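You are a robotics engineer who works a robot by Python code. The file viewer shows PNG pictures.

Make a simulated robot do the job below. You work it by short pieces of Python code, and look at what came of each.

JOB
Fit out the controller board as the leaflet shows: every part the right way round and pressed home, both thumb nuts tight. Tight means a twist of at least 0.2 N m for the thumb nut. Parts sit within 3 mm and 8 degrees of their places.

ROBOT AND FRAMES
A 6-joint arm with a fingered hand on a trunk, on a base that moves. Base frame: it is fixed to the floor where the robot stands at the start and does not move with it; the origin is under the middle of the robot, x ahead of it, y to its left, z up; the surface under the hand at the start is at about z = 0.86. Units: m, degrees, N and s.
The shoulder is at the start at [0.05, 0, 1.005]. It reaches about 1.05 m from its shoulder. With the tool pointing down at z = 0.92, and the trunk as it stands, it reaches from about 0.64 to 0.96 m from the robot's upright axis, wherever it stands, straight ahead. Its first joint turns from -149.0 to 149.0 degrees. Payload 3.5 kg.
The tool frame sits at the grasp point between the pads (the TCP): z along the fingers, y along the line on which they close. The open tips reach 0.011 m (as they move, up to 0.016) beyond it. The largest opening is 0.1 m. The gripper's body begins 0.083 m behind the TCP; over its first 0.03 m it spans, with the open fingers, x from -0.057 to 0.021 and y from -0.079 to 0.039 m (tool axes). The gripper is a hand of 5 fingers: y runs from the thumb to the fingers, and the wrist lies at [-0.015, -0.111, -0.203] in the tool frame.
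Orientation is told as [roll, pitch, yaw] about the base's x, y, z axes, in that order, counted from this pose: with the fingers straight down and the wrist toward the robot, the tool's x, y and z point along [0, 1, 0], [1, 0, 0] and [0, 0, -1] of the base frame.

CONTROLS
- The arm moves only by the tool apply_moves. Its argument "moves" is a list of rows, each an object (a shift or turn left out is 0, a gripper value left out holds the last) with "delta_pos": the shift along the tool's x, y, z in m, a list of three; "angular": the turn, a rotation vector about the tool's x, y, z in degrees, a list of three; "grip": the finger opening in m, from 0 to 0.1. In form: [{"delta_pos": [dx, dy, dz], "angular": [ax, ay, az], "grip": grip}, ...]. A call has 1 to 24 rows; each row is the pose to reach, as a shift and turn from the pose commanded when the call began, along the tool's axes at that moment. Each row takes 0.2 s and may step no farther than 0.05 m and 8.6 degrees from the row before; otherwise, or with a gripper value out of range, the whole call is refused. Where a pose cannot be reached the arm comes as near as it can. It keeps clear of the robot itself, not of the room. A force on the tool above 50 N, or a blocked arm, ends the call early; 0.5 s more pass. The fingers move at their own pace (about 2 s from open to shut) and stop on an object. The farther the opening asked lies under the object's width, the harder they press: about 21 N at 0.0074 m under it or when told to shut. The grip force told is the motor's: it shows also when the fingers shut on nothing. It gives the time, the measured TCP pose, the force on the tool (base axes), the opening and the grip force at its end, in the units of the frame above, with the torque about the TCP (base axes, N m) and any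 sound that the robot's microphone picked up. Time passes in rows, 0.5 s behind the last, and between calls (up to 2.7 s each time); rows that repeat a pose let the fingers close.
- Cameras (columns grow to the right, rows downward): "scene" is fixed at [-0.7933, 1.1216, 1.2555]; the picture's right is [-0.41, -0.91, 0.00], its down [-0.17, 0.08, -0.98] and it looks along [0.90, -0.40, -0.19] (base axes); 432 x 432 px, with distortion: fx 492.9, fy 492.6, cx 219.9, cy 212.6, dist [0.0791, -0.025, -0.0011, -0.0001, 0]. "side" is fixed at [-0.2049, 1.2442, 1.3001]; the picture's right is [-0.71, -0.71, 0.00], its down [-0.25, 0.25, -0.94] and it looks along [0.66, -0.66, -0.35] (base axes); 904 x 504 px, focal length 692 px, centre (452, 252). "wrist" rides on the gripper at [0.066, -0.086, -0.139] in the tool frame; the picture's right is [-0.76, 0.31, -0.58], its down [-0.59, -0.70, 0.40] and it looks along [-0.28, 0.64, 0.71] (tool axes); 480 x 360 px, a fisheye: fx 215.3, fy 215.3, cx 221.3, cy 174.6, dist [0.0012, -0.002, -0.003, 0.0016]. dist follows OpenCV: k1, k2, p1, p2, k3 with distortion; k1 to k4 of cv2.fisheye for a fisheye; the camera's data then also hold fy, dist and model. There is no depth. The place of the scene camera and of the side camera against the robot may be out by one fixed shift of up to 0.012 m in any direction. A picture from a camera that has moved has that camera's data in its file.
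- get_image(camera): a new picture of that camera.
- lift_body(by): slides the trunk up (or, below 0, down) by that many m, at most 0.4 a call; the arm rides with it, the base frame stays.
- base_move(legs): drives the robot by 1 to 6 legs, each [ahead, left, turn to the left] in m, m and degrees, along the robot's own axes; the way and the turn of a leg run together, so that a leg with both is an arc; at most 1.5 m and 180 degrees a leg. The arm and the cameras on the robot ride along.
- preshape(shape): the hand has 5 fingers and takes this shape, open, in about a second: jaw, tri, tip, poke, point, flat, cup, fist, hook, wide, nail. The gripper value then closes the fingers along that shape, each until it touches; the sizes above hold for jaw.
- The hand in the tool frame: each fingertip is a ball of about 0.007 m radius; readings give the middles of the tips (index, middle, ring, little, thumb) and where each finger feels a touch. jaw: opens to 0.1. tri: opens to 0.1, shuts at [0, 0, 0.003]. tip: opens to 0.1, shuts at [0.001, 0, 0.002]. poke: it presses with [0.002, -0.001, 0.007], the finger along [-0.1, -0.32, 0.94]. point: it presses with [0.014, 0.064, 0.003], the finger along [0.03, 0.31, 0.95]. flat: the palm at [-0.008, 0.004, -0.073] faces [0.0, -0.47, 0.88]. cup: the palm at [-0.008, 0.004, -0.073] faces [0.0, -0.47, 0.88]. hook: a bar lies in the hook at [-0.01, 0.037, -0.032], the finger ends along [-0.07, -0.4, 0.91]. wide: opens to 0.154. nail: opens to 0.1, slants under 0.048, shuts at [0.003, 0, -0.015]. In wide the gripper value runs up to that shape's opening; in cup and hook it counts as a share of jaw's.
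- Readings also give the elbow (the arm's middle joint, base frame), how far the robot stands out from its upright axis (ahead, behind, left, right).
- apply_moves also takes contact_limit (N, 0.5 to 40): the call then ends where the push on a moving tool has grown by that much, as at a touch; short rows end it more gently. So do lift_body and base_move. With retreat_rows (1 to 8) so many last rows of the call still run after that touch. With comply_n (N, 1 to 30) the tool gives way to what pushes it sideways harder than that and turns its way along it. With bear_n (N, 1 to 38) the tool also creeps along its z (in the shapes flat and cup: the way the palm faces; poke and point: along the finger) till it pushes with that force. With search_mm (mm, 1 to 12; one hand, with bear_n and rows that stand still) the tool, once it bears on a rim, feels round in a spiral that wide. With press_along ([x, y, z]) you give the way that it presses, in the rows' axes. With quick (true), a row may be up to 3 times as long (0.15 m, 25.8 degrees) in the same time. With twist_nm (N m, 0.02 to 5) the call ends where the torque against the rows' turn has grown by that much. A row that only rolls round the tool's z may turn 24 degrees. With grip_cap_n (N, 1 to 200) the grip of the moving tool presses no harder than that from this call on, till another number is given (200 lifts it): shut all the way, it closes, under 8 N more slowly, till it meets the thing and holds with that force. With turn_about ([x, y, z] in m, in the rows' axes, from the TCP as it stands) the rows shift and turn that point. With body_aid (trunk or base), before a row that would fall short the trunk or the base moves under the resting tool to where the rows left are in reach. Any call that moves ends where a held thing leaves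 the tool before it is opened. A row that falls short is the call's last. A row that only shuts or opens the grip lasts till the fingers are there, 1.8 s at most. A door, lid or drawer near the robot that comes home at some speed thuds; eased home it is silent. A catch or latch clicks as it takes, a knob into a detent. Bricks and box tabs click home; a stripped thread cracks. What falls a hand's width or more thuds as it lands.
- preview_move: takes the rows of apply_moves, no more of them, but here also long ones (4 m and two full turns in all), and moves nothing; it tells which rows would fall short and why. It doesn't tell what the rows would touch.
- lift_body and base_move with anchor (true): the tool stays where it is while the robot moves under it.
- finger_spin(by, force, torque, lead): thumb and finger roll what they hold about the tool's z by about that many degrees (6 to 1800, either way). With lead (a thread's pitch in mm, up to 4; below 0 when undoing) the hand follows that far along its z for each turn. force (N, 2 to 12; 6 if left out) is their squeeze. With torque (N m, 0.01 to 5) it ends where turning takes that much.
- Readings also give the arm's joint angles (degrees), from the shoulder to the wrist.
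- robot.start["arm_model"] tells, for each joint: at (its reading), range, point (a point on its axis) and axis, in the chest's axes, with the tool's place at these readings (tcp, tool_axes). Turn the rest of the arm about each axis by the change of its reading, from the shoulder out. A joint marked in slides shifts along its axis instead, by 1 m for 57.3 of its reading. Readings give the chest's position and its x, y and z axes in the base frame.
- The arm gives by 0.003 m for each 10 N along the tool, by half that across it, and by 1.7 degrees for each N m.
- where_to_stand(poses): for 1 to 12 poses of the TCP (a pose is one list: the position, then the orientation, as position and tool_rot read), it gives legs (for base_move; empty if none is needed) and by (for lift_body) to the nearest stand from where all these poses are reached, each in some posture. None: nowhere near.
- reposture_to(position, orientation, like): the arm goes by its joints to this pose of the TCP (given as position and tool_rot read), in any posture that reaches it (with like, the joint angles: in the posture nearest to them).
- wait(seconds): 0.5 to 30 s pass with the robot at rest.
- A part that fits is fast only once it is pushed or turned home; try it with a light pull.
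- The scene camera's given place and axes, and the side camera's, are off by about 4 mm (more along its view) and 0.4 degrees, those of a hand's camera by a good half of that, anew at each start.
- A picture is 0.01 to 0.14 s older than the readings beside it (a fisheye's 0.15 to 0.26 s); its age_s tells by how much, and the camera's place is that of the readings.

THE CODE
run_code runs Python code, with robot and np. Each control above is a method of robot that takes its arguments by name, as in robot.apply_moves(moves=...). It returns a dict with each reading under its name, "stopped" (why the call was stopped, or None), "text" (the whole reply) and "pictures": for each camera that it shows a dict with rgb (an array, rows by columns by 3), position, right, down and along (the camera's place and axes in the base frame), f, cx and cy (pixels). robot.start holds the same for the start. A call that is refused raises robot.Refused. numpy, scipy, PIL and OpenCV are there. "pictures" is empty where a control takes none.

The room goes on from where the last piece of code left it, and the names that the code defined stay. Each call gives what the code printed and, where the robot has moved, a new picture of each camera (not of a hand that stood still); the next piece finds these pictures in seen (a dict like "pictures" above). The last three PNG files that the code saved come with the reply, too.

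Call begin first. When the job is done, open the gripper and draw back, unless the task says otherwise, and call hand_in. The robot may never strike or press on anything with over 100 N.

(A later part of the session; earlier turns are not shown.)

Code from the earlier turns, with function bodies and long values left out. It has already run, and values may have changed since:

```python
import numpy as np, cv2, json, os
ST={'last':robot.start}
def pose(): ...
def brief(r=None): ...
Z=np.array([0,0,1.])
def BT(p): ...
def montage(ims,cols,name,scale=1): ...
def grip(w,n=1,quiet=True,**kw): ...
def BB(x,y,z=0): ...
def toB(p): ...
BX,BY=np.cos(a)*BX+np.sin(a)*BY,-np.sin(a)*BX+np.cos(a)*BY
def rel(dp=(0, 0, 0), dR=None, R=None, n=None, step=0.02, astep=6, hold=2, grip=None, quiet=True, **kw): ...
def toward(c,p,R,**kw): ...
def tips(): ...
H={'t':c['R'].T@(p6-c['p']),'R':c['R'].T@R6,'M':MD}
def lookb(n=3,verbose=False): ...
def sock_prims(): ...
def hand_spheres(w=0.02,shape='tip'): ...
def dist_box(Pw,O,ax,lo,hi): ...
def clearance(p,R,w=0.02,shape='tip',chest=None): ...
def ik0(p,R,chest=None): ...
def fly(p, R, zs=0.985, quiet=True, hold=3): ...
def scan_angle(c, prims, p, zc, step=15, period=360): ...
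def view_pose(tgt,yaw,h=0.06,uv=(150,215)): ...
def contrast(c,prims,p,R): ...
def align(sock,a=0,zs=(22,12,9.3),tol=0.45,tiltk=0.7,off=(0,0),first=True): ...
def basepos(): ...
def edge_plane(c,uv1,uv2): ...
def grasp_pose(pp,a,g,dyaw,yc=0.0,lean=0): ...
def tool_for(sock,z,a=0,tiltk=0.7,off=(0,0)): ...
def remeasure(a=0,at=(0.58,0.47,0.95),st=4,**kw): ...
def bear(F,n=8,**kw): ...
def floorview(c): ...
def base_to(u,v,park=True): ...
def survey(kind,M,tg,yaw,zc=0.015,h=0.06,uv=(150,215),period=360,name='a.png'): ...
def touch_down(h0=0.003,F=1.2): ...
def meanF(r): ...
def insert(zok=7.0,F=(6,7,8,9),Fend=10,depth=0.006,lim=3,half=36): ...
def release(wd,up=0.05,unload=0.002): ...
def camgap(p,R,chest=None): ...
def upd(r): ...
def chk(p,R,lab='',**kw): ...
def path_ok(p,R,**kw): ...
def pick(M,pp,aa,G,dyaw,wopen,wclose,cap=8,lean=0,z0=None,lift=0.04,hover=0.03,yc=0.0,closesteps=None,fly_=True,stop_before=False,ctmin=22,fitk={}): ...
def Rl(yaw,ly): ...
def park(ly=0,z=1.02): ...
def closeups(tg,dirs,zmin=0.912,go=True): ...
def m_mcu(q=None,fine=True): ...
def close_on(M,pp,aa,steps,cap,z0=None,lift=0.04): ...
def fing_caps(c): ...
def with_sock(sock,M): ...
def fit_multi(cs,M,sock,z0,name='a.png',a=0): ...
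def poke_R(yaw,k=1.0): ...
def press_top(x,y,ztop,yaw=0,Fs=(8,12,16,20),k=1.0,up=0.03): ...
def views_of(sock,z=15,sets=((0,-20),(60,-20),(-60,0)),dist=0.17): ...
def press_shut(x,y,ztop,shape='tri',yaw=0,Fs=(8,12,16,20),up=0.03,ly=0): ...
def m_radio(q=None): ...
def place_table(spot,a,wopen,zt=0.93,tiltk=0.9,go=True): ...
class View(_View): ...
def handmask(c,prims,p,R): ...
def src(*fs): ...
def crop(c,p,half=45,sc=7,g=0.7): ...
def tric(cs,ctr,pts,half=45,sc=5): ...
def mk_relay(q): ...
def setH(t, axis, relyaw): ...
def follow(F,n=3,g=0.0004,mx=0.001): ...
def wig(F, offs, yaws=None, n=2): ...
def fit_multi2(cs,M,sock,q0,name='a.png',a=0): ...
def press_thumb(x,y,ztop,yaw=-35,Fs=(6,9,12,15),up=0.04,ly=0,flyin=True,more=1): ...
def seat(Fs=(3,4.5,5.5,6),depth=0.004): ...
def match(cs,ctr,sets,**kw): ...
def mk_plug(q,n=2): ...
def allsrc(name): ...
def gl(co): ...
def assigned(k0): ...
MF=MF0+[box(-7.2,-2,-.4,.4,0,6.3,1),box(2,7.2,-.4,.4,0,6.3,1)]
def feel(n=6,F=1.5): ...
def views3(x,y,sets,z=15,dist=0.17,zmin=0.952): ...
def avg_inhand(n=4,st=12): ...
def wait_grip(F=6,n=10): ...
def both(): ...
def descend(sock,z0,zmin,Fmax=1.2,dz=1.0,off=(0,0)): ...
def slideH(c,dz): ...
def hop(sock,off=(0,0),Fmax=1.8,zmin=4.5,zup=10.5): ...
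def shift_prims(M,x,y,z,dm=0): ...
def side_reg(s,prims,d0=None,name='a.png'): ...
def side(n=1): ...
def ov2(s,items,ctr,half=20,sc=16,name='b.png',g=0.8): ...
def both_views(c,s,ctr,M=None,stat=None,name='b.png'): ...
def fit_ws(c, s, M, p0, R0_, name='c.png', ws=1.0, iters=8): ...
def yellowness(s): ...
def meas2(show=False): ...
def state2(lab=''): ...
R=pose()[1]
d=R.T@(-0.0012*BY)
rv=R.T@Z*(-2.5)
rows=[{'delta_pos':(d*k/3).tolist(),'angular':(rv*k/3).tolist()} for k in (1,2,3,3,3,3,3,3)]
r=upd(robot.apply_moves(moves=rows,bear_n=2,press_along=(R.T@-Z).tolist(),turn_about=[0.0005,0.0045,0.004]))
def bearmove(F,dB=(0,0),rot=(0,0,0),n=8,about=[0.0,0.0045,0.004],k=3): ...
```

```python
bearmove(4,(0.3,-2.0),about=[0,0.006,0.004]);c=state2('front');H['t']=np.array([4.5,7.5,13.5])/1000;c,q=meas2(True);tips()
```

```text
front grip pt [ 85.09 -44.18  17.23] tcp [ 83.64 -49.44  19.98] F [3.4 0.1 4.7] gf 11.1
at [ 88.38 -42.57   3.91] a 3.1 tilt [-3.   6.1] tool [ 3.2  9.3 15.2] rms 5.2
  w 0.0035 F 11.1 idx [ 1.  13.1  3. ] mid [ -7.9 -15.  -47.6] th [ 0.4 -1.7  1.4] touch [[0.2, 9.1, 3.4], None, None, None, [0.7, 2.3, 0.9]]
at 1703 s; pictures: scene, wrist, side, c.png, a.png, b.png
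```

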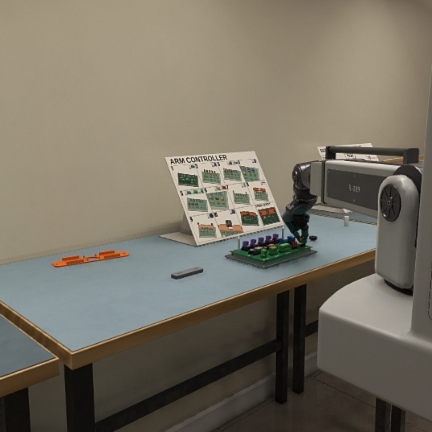

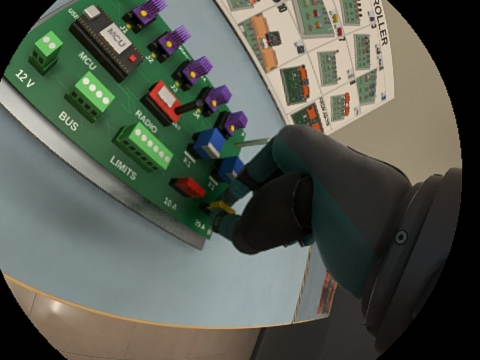

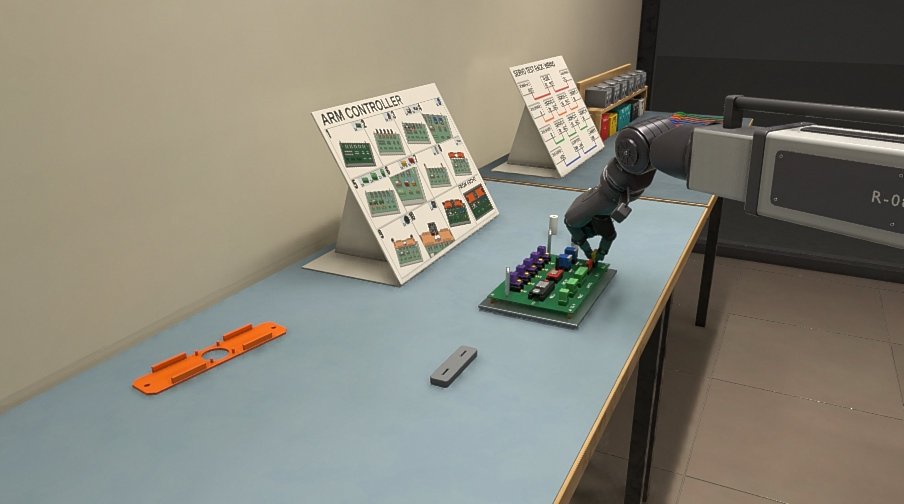

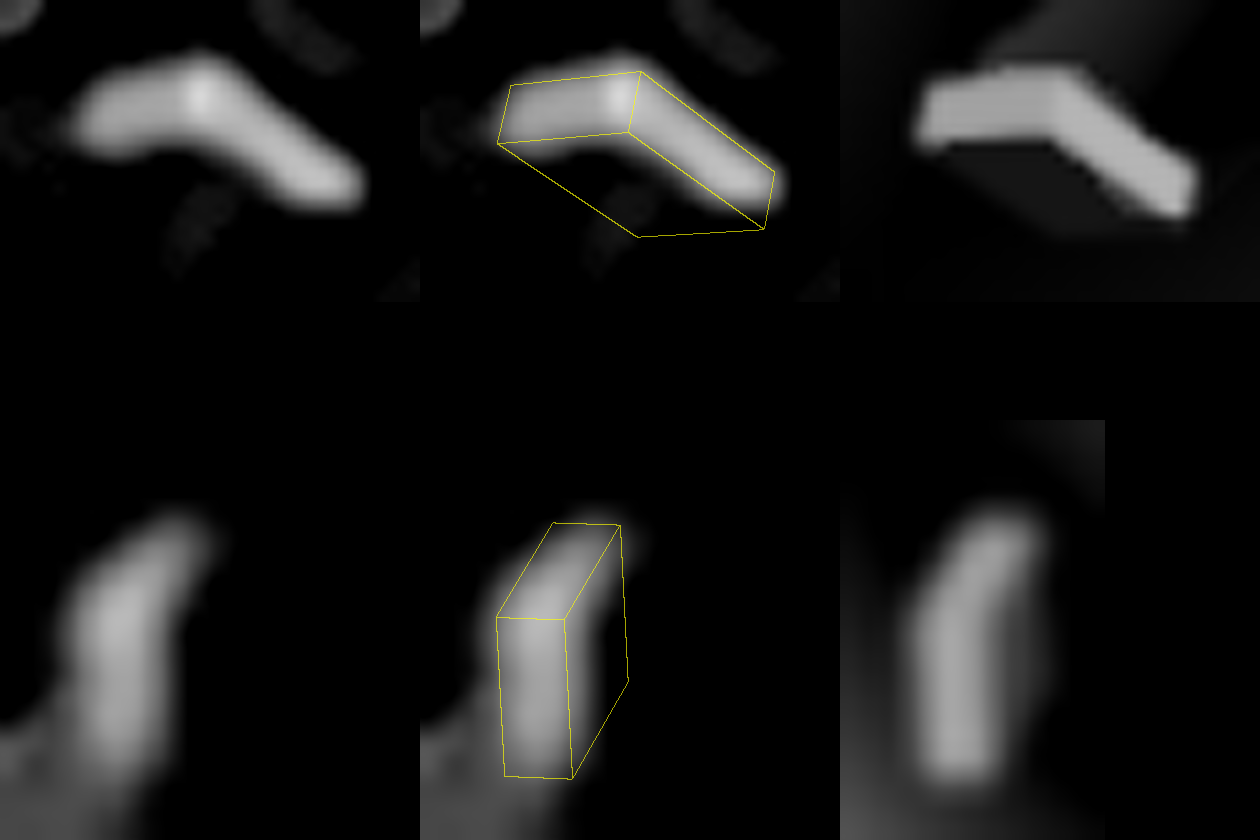

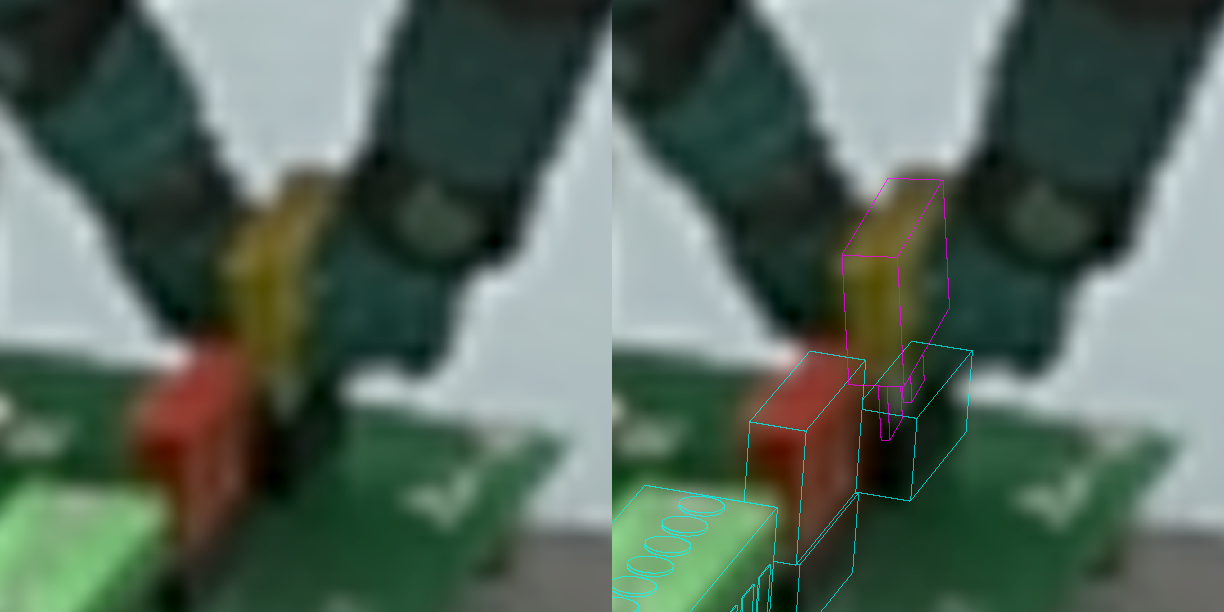

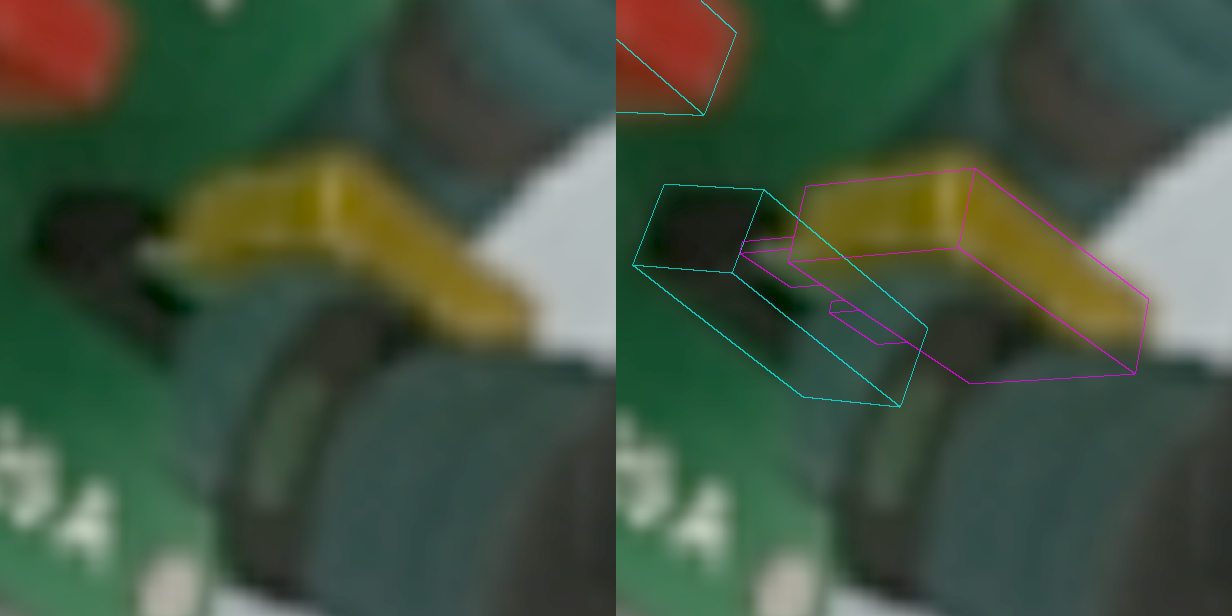

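```python
bearmove(5,(0,0),(6,2,0),about=[0,0.006,0.005]);c=state2('rot');H['t']=np.array([4.5,7.5,13.5])/1000;c,q=meas2(False);tips()
bearmove(7);c=state2('7');H['t']=np.array([4.5,7.5,13.5])/1000;c,q=meas2(True);tips()
```

```text
rot grip pt [ 85.55 -43.93  16.83] tcp [ 83.68 -49.96  19.46] F [1.9 0.1 4.8] gf 11.3
at [ 87.75 -43.04   4.44] a 2.5 tilt [-4.5  2.2] tool [ 2.9  7.7 14.9] rms 5.0
  w 0.0026 F 11.3 idx [ 1.  13.1  3. ] mid [ -7.9 -15.  -47.6] th [ 0.4 -1.7  1.4] touch [[-0.2, 9.1, 3.0], None, None, None, [0.6, 3.5, 2.3]]
7 grip pt [ 85.03 -44.03  16.69] tcp [ 83.69 -50.11  18.93] F [2.4 0.2 6.5] gf 10.8
at [ 88.15 -42.67   4.2 ] a 2.7 tilt [-6.8  0.7] tool [ 2.5  8.3 14.7] rms 5.2
  w 0.0027 F 10.8 idx [ 1.  13.1  3. ] mid [ -7.9 -15.  -47.6] th [ 0.4 -1.7  1.4] touch [[0.2, 9.1, 2.7], None, None, None, [0.9, 3.4, 1.5]]
at 1707 s; pictures: scene, wrist, side, c.png, a.png, b.png
```

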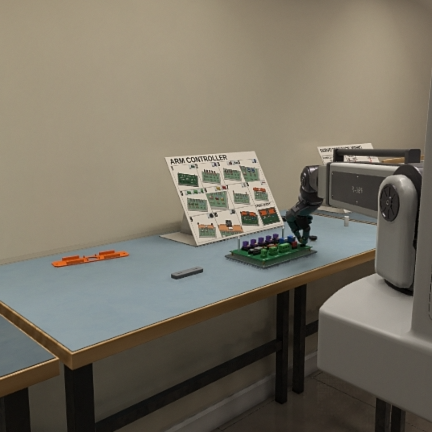

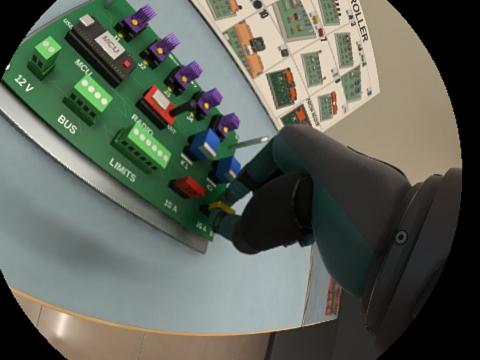

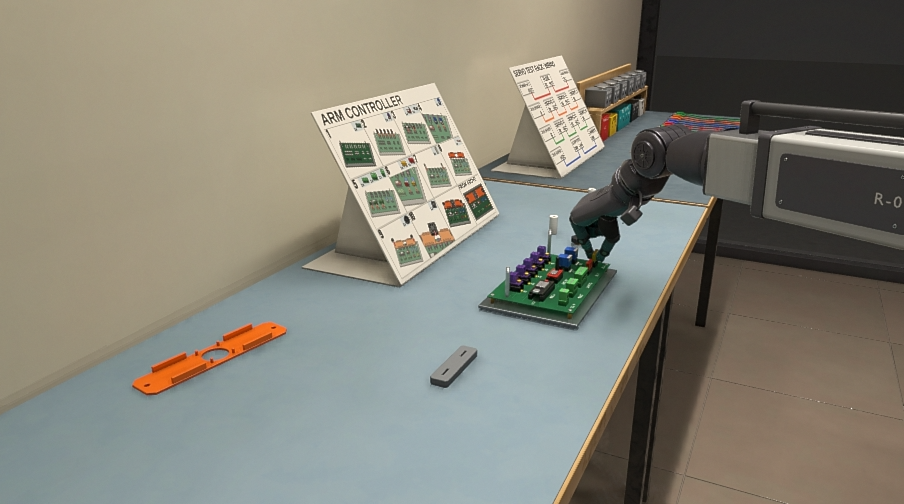

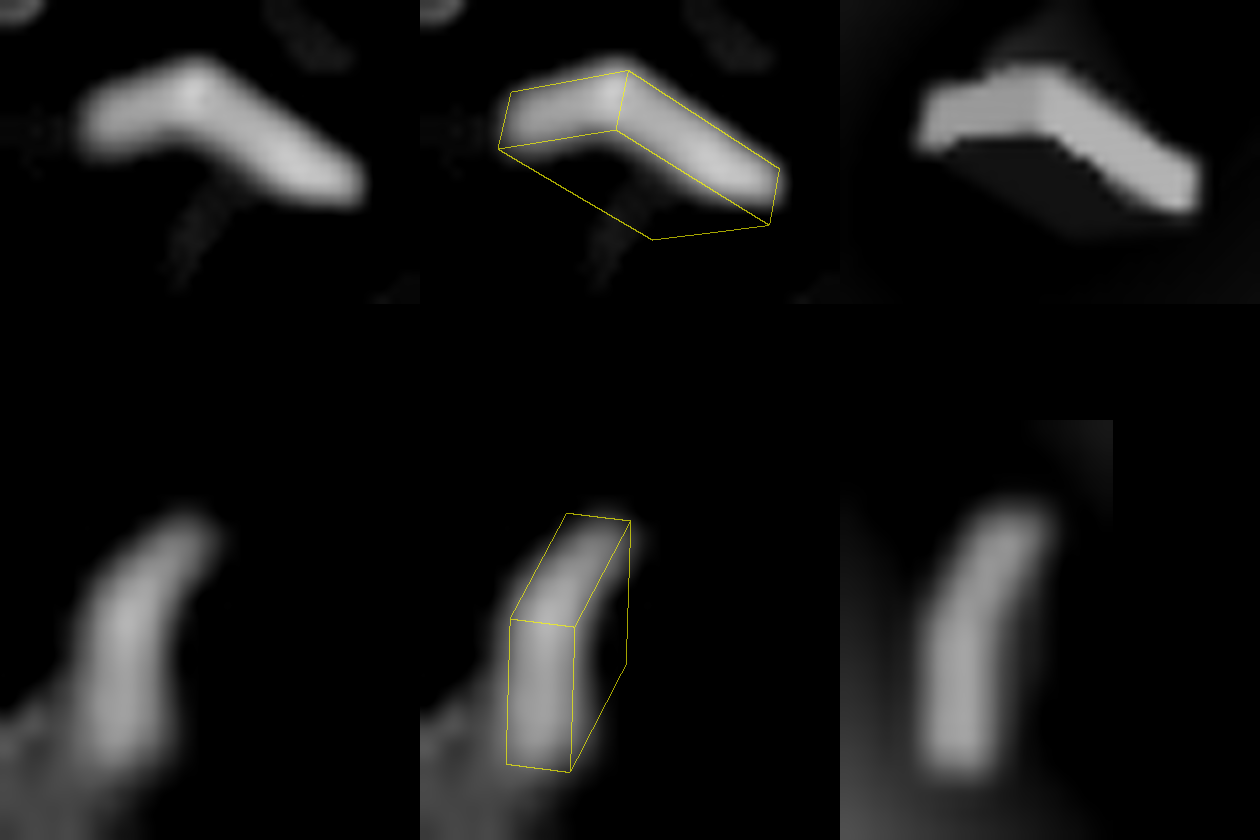

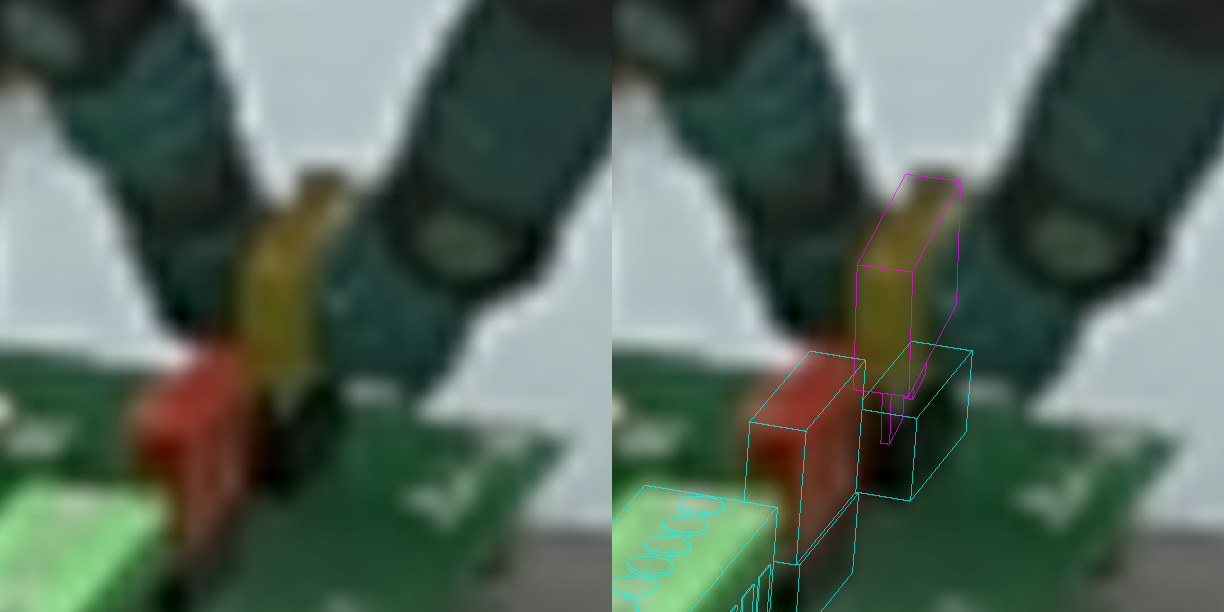

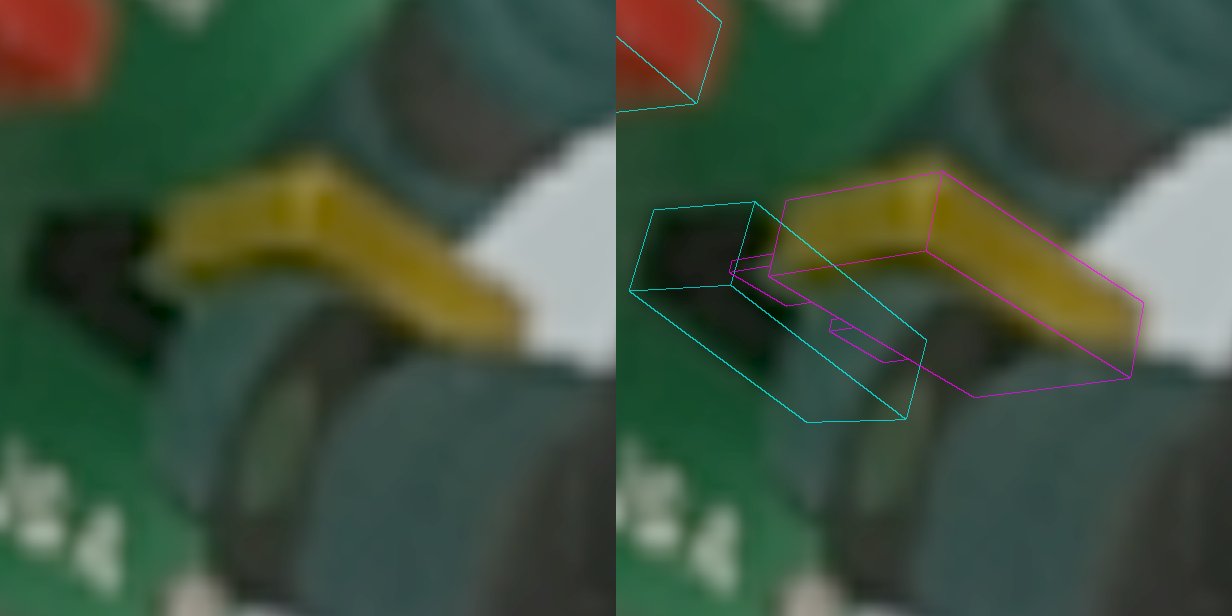

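```python
bearmove(6,(1.2,0.6),(0,3,0),about=[0,0.006,0.005]);c=state2('rot');H['t']=np.array([4.5,7.5,13.5])/1000;c,q=meas2(False);tips()
bearmove(8);c=state2('8');H['t']=np.array([4.5,7.5,13.5])/1000;c,q=meas2(True);tips()
```

```text
rot grip pt [ 86.38 -43.68  16.11] tcp [ 84.38 -49.82  19.09] F [1.3 3.2 6.3] gf 11.0
at [ 89.02 -42.1    3.1 ] a 3.0 tilt [-5.7  1.9] tool [ 1.9  8.7 16. ] rms 5.0
  w 0.0027 F 11.0 idx [ 1.  13.1  3. ] mid [ -7.9 -15.  -47.6] th [ 0.4 -1.7  1.4] touch [[-0.5, 9.4, 3.6], None, None, None, [0.6, 3.5, 2.4]]
8 grip pt [ 85.82 -44.27  16.17] tcp [ 84.19 -50.09  18.7 ] F [1.8 2.6 7.7] gf 10.8
at [ 87.77 -42.57   3.61] a 4.2 tilt [-3.1  1.5] tool [ 2.6  8.3 14.9] rms 4.9
  w 0.0027 F 10.8 idx [ 1.  13.1  3. ] mid [ -7.9 -15.  -47.6] th [ 0.4 -1.7  1.4] touch [[0.4, 9.1, 2.8], None, None, None, [0.0, 3.0, 2.2]]
at 1710 s; pictures: scene, wrist, side, c.png, a.png, b.png
```

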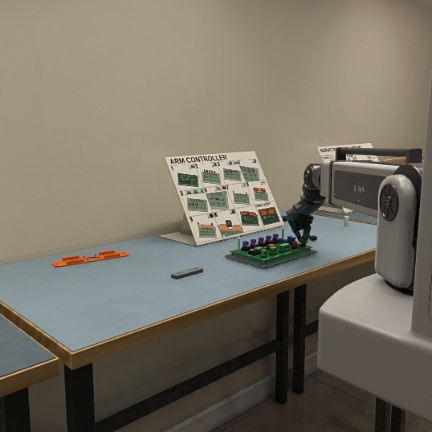

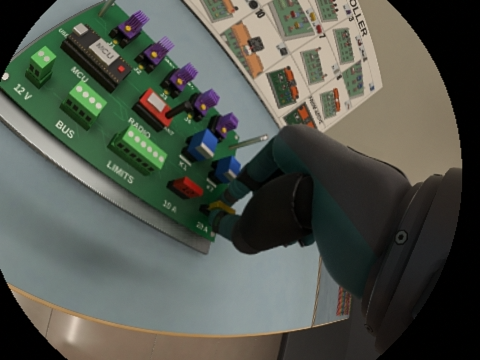

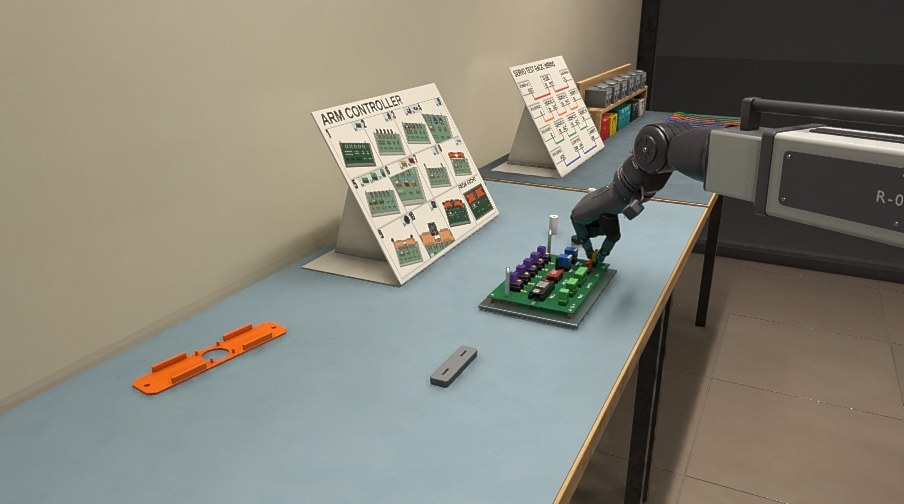

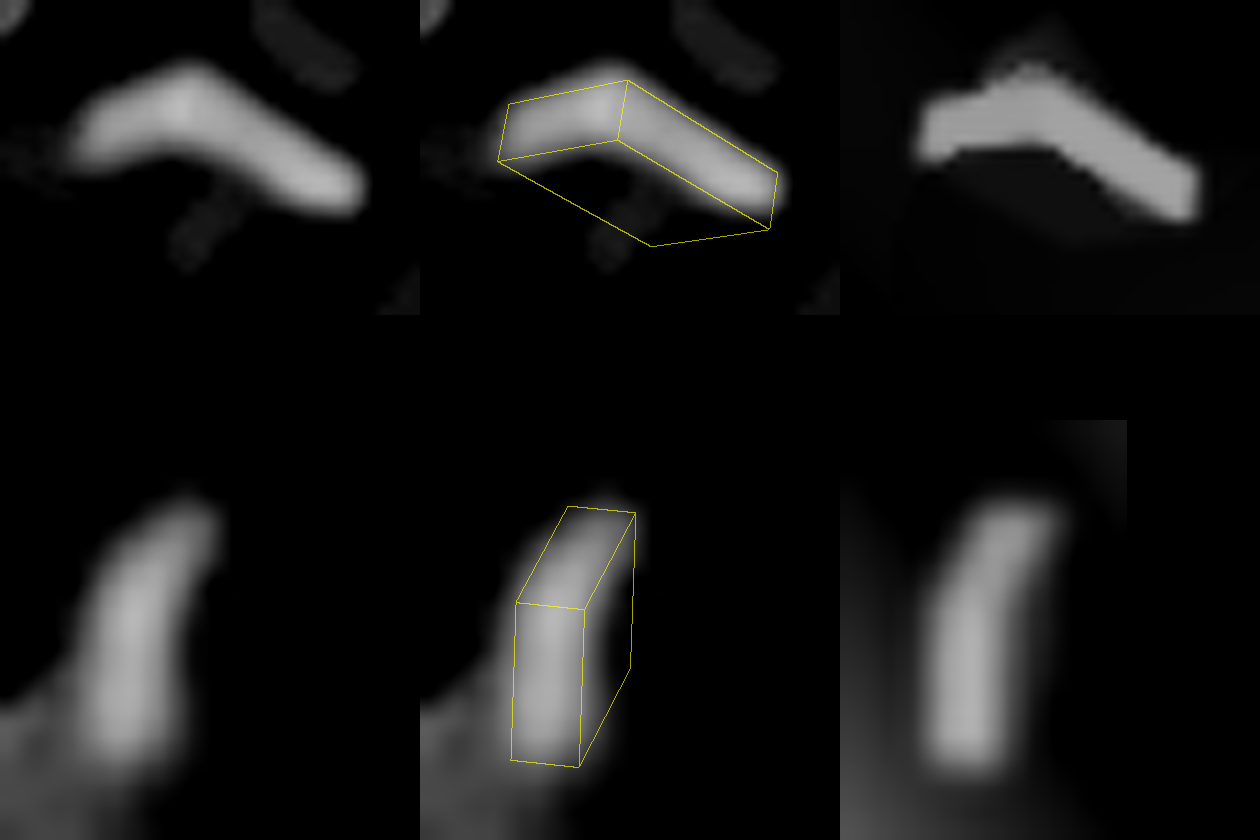

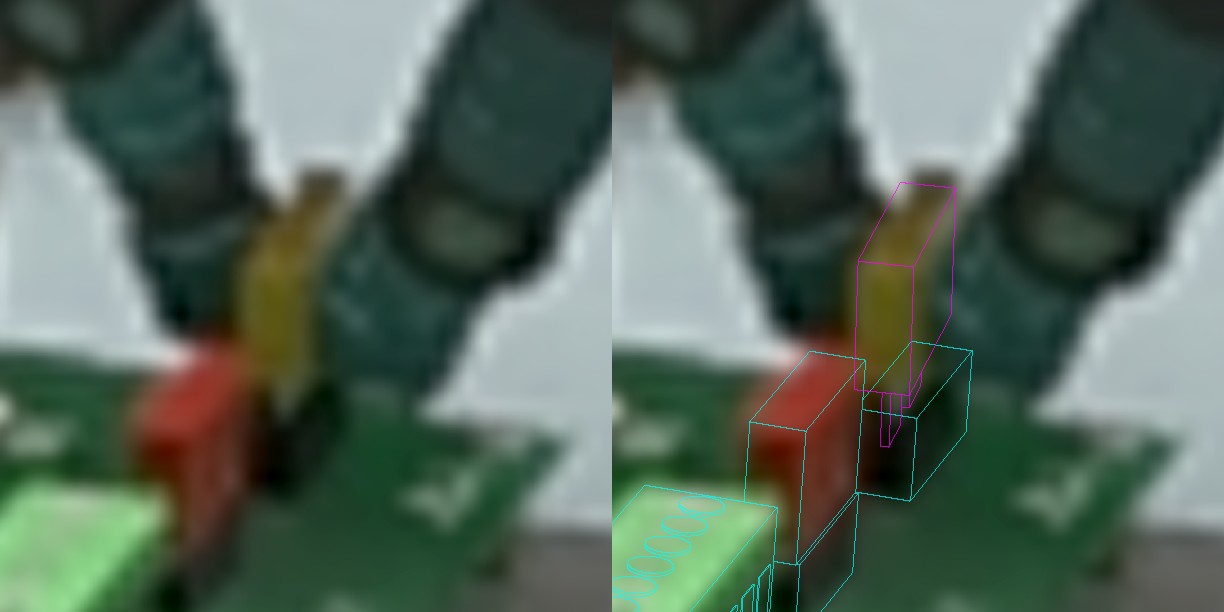

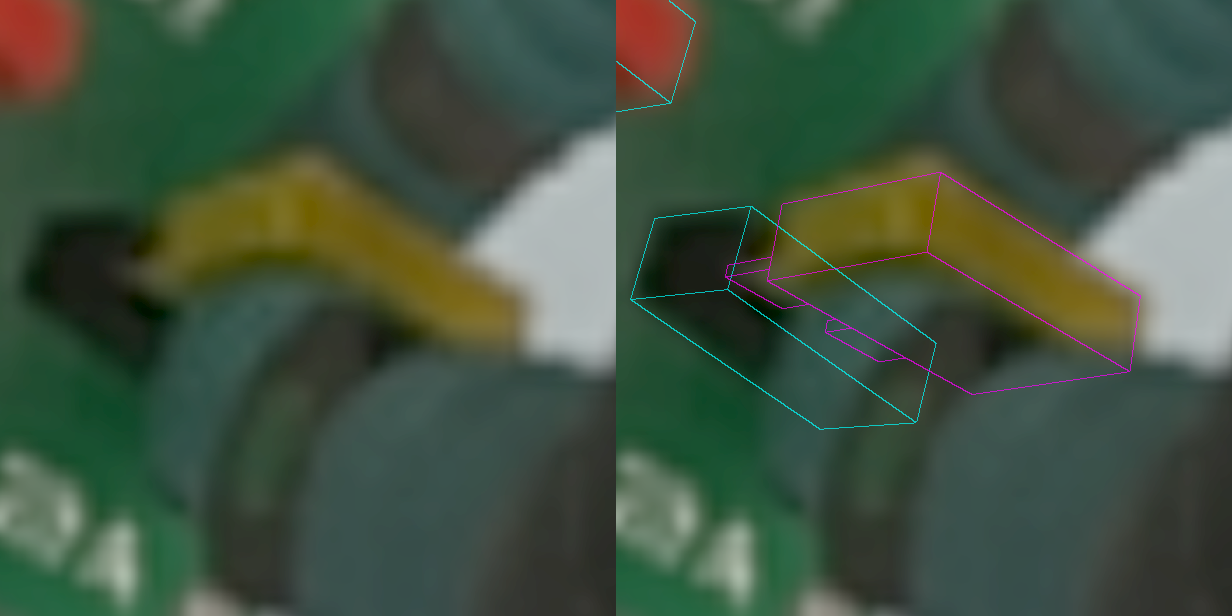

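```python
bearmove(7,(-0.8,0.6),about=[0,0.006,0.005]);c=state2('relieve')
grip(0.0,1,grip_cap_n=8)
release(0.016,up=0.06,unload=0.003)
cs=views3(86,-44,((45,-15),(0,0),(-60,0)))
q=fit_multi2(cs,MF,'20A',[0,0,4,0,0,0])
```

```text
relieve grip pt [ 84.98 -44.06  16.02] tcp [ 83.92 -49.76  18.64] F [0.5 0.8 7. ] gf 11.6
  w 0.0169 F 0.1 idx [ 0.5 16.2  2.6] mid [ -9.2 -12.  -32. ] th [ -0.4 -16.2   2.3] touch None
20A offset [1.3  0.49] z 5.63 rot [  1.5 -12.3   0.5] rms 6.6 sd [0.09 0.13 0.1  0.38 0.32 0.21]
at 1731 s; pictures: scene, wrist, side, a.png
```

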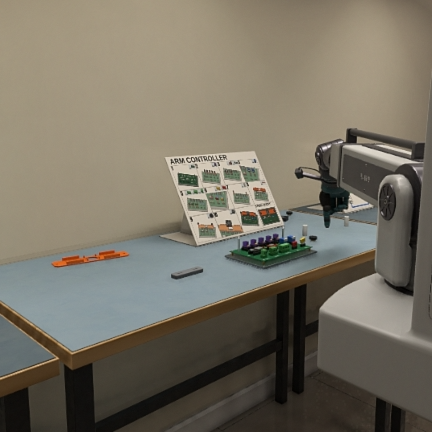

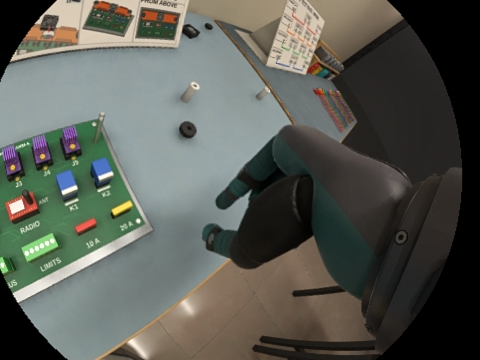

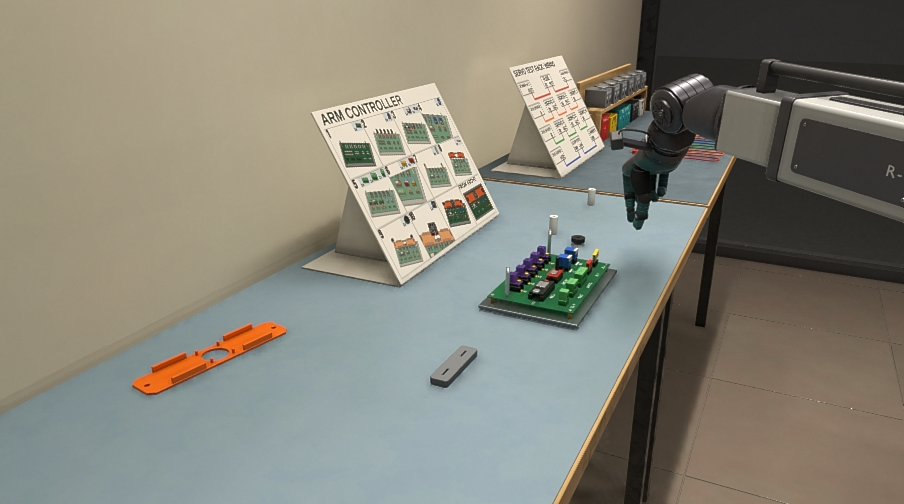

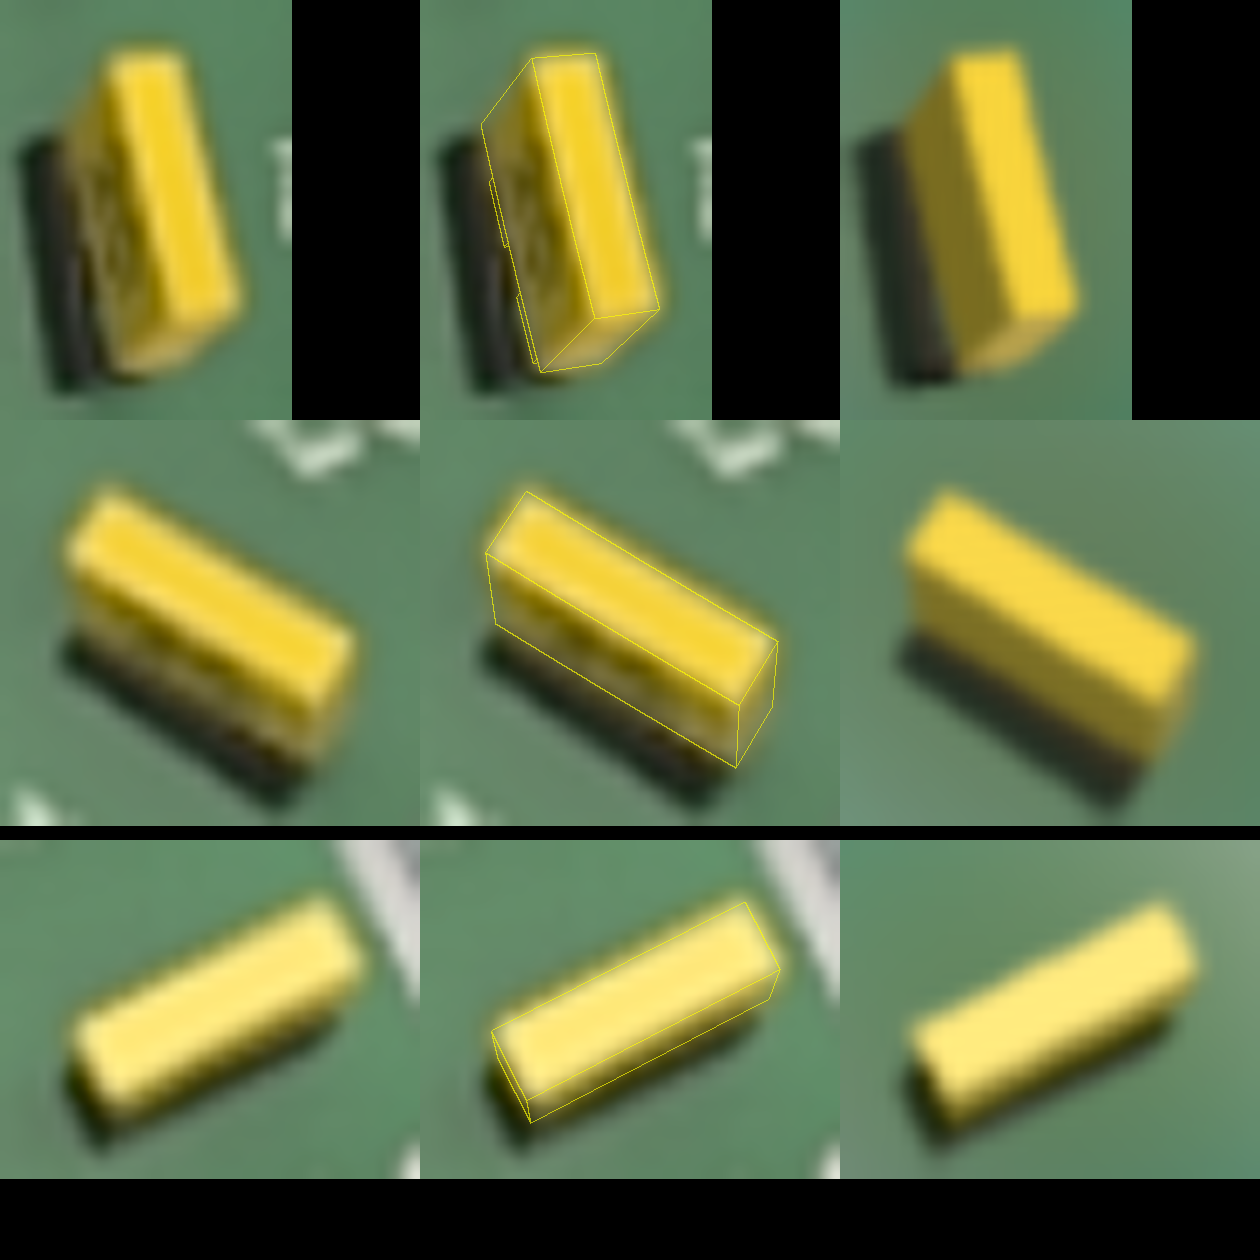

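```python
sn=press_thumb(88.5,-44.0,25.3,yaw=-90,Fs=(3,4.5,6))
cs=views3(86,-44,((45,-15),(0,0),(-60,0)))
q=fit_multi2(cs,MF,'20A',[0.6,0,4.5,0,-5,0])
```

```text
w 0.0 F 8.2 idx [2.9 4.3 0.7] mid [ -9.  -11.7 -40. ] th [ 1.1 -6.   3.2] touch None
time_s=1743.7 position=[0.377, 0.3206, 0.9184] tool_rot=[0.3, -0.1, -71.6] wrist_force=[-0.1, 0.0, 0.8] ft_torque=[0.0, -0.02, 0.01] width=0.0 grasp_force=8.3 joint angles=[25.8, 89.6, 0.0, 6.8, -33.9, -73.6, 68.4] STOPPED:stopped in row 4: the force on the tool changed by as much as was asked; the commanded pose now lies on the row's line, as far along as the tool got | joints allow a turn about the tool's z of: [70.0, -180.0] | stopped in row 4: the force on the tool changed by as much as was asked; the commanded pose now lies on the row's line, as far along as the tool got
touch at [ 88.2 -43.7  25.6]
3 [ 88.7 -43.3  25.6] [0.5 1.2 2.9]
4.5 [ 88.3 -43.2  25.4] [0.4 0.3 4.2]
6 [ 88.3 -43.2  25.4] [0.4 1.2 5.9]
  w 0.0 F 8.4 idx [2.9 3.3 1.3] mid [ -7.7 -14.8 -48. ] th [-0.2 -5.   3.2] touch None
20A offset [1.27 0.6 ] z 5.53 rot [ -0.1 -12.2   0.8] rms 6.5 sd [0.1  0.12 0.1  0.36 0.32 0.21]
at 1768 s; pictures: scene, wrist, side, a.png
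```

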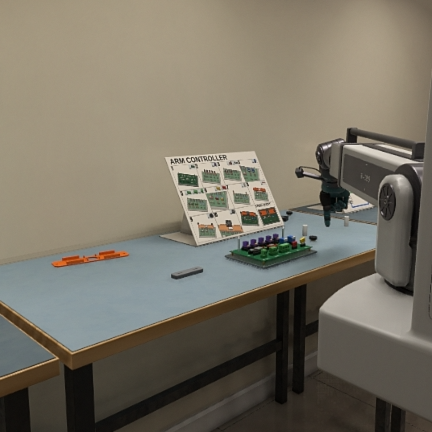

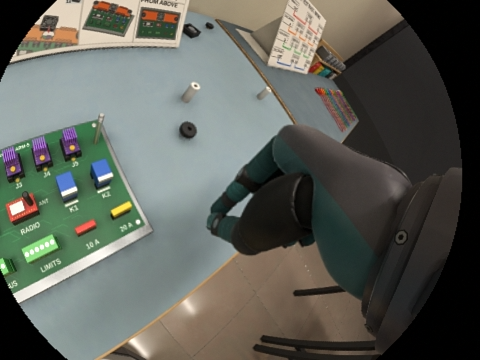

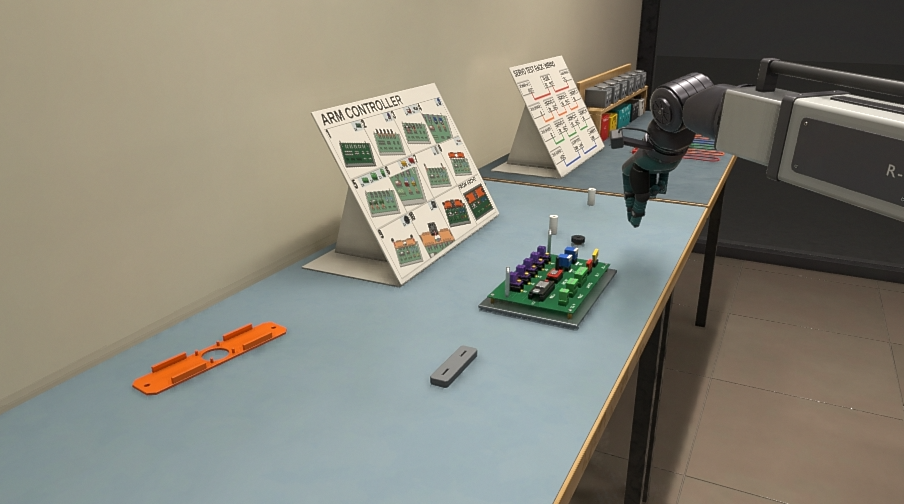

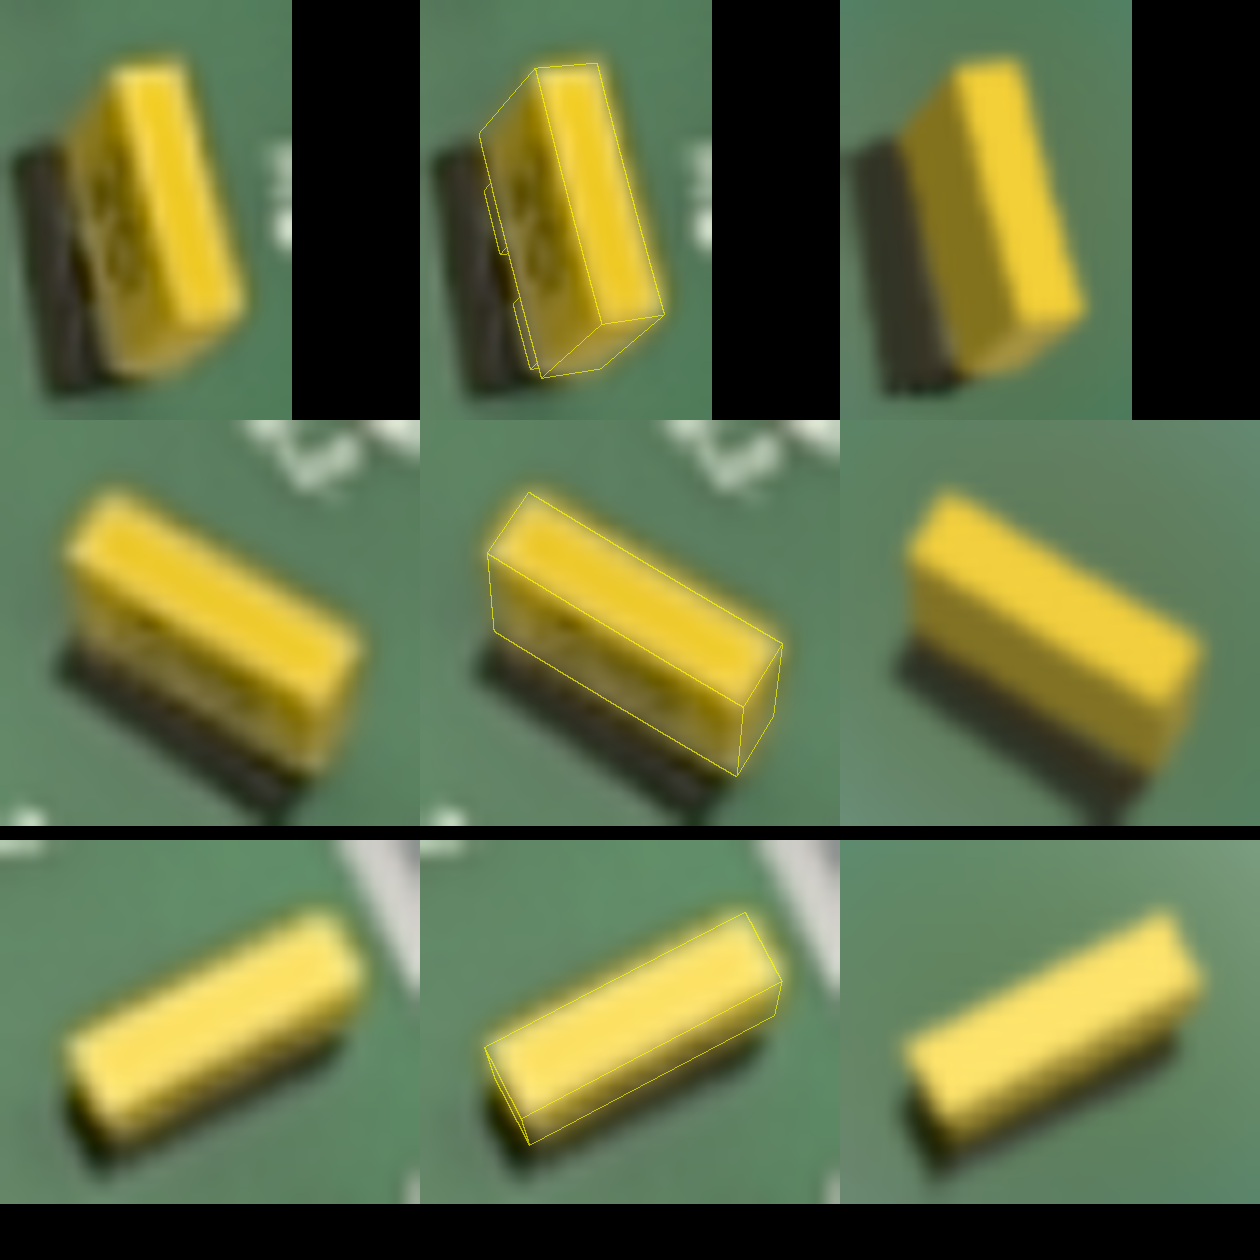

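```python
PCT=np.array([0.0002,-0.0057,0.0067])
def thumb_at(c): return toB(c['p']+c['R']@PCT)-[0,0,6]
def thumb_touch(x,y,ztop,yaw=-90,ly=0):
    R=Rl(yaw,ly);tp=lambda z:BB(x,y,z+6)-R@PCT
    fly(tp(ztop+35),R,zs=0.975)
    if ST['last']['shape']!='tip': upd(robot.preshape(shape='tip'))
    grip(0.0,2,grip_cap_n=8);upd(robot.wait(seconds=1.5));tips()
    c=lookb();toward(c,tp(ztop+10),R,hold=3,step=0.01,contact_limit=3);c=lookb()
    toward(c,tp(ztop+3),R,hold=3,step=0.004,contact_limit=3);c=lookb();q=thumb_at(c)
    if np.hypot(q[0]-x,q[1]-y)>0.5: rel(BB(x,y,q[2])-BB(*q),hold=3)
    r=rel([0,0,-0.005],step=0.001,hold=2,contact_limit=2,quiet=True)
    c=lookb();print('touch at',thumb_at(c).round(1));return c
c=thumb_touch(87.5,-43.9,25.2)
for k in range(4):
    r=bearmove(3,(1.0,0),n=6,k=2,about=[0,0,0]);c=lookb();print(thumb_at(c).round(1),BT(meanF(r)).round(1))
    if k==2:
        s=side(3)
        montage([crop(c,BB(86,-44,15),24,12),crop(s,BB(86,-44,15),17,17)],2,'a.png')
        break
```

```text
w 0.0 F 8.2 idx [2.9 3.3 1.3] mid [ -7.7 -14.8 -48. ] th [-0.2 -5.   3.2] touch None
time_s=1777.9 position=[0.3766, 0.3215, 0.9184] tool_rot=[0.0, 0.1, -71.4] wrist_force=[0.9, 0.5, 1.6] ft_torque=[0.05, -0.04, 0.0] width=0.0 grasp_force=8.6 joint angles=[25.8, 89.6, 0.0, 6.8, -33.8, -73.7, 68.1] STOPPED:stopped in row 5: the force on the tool changed by as much as was asked; the commanded pose now lies on the row's line, as far along as the tool got | joints allow a turn about the tool's z of: [70.0, -180.0] | stopped in row 5: the force on the tool changed by as much as was asked; the commanded pose now lies on the row's line, as far along as the tool got
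touch at [ 87.1 -44.6  25.3]
[ 87.4 -44.6  25.3] [0.5 0.9 2.7]
[ 87.6 -44.4  25.4] [0.2 1.3 2.8]
[ 89.1 -44.3  25.9] [0.2 1.3 3. ]
at 1782 s; pictures: scene, wrist, side, a.png
```

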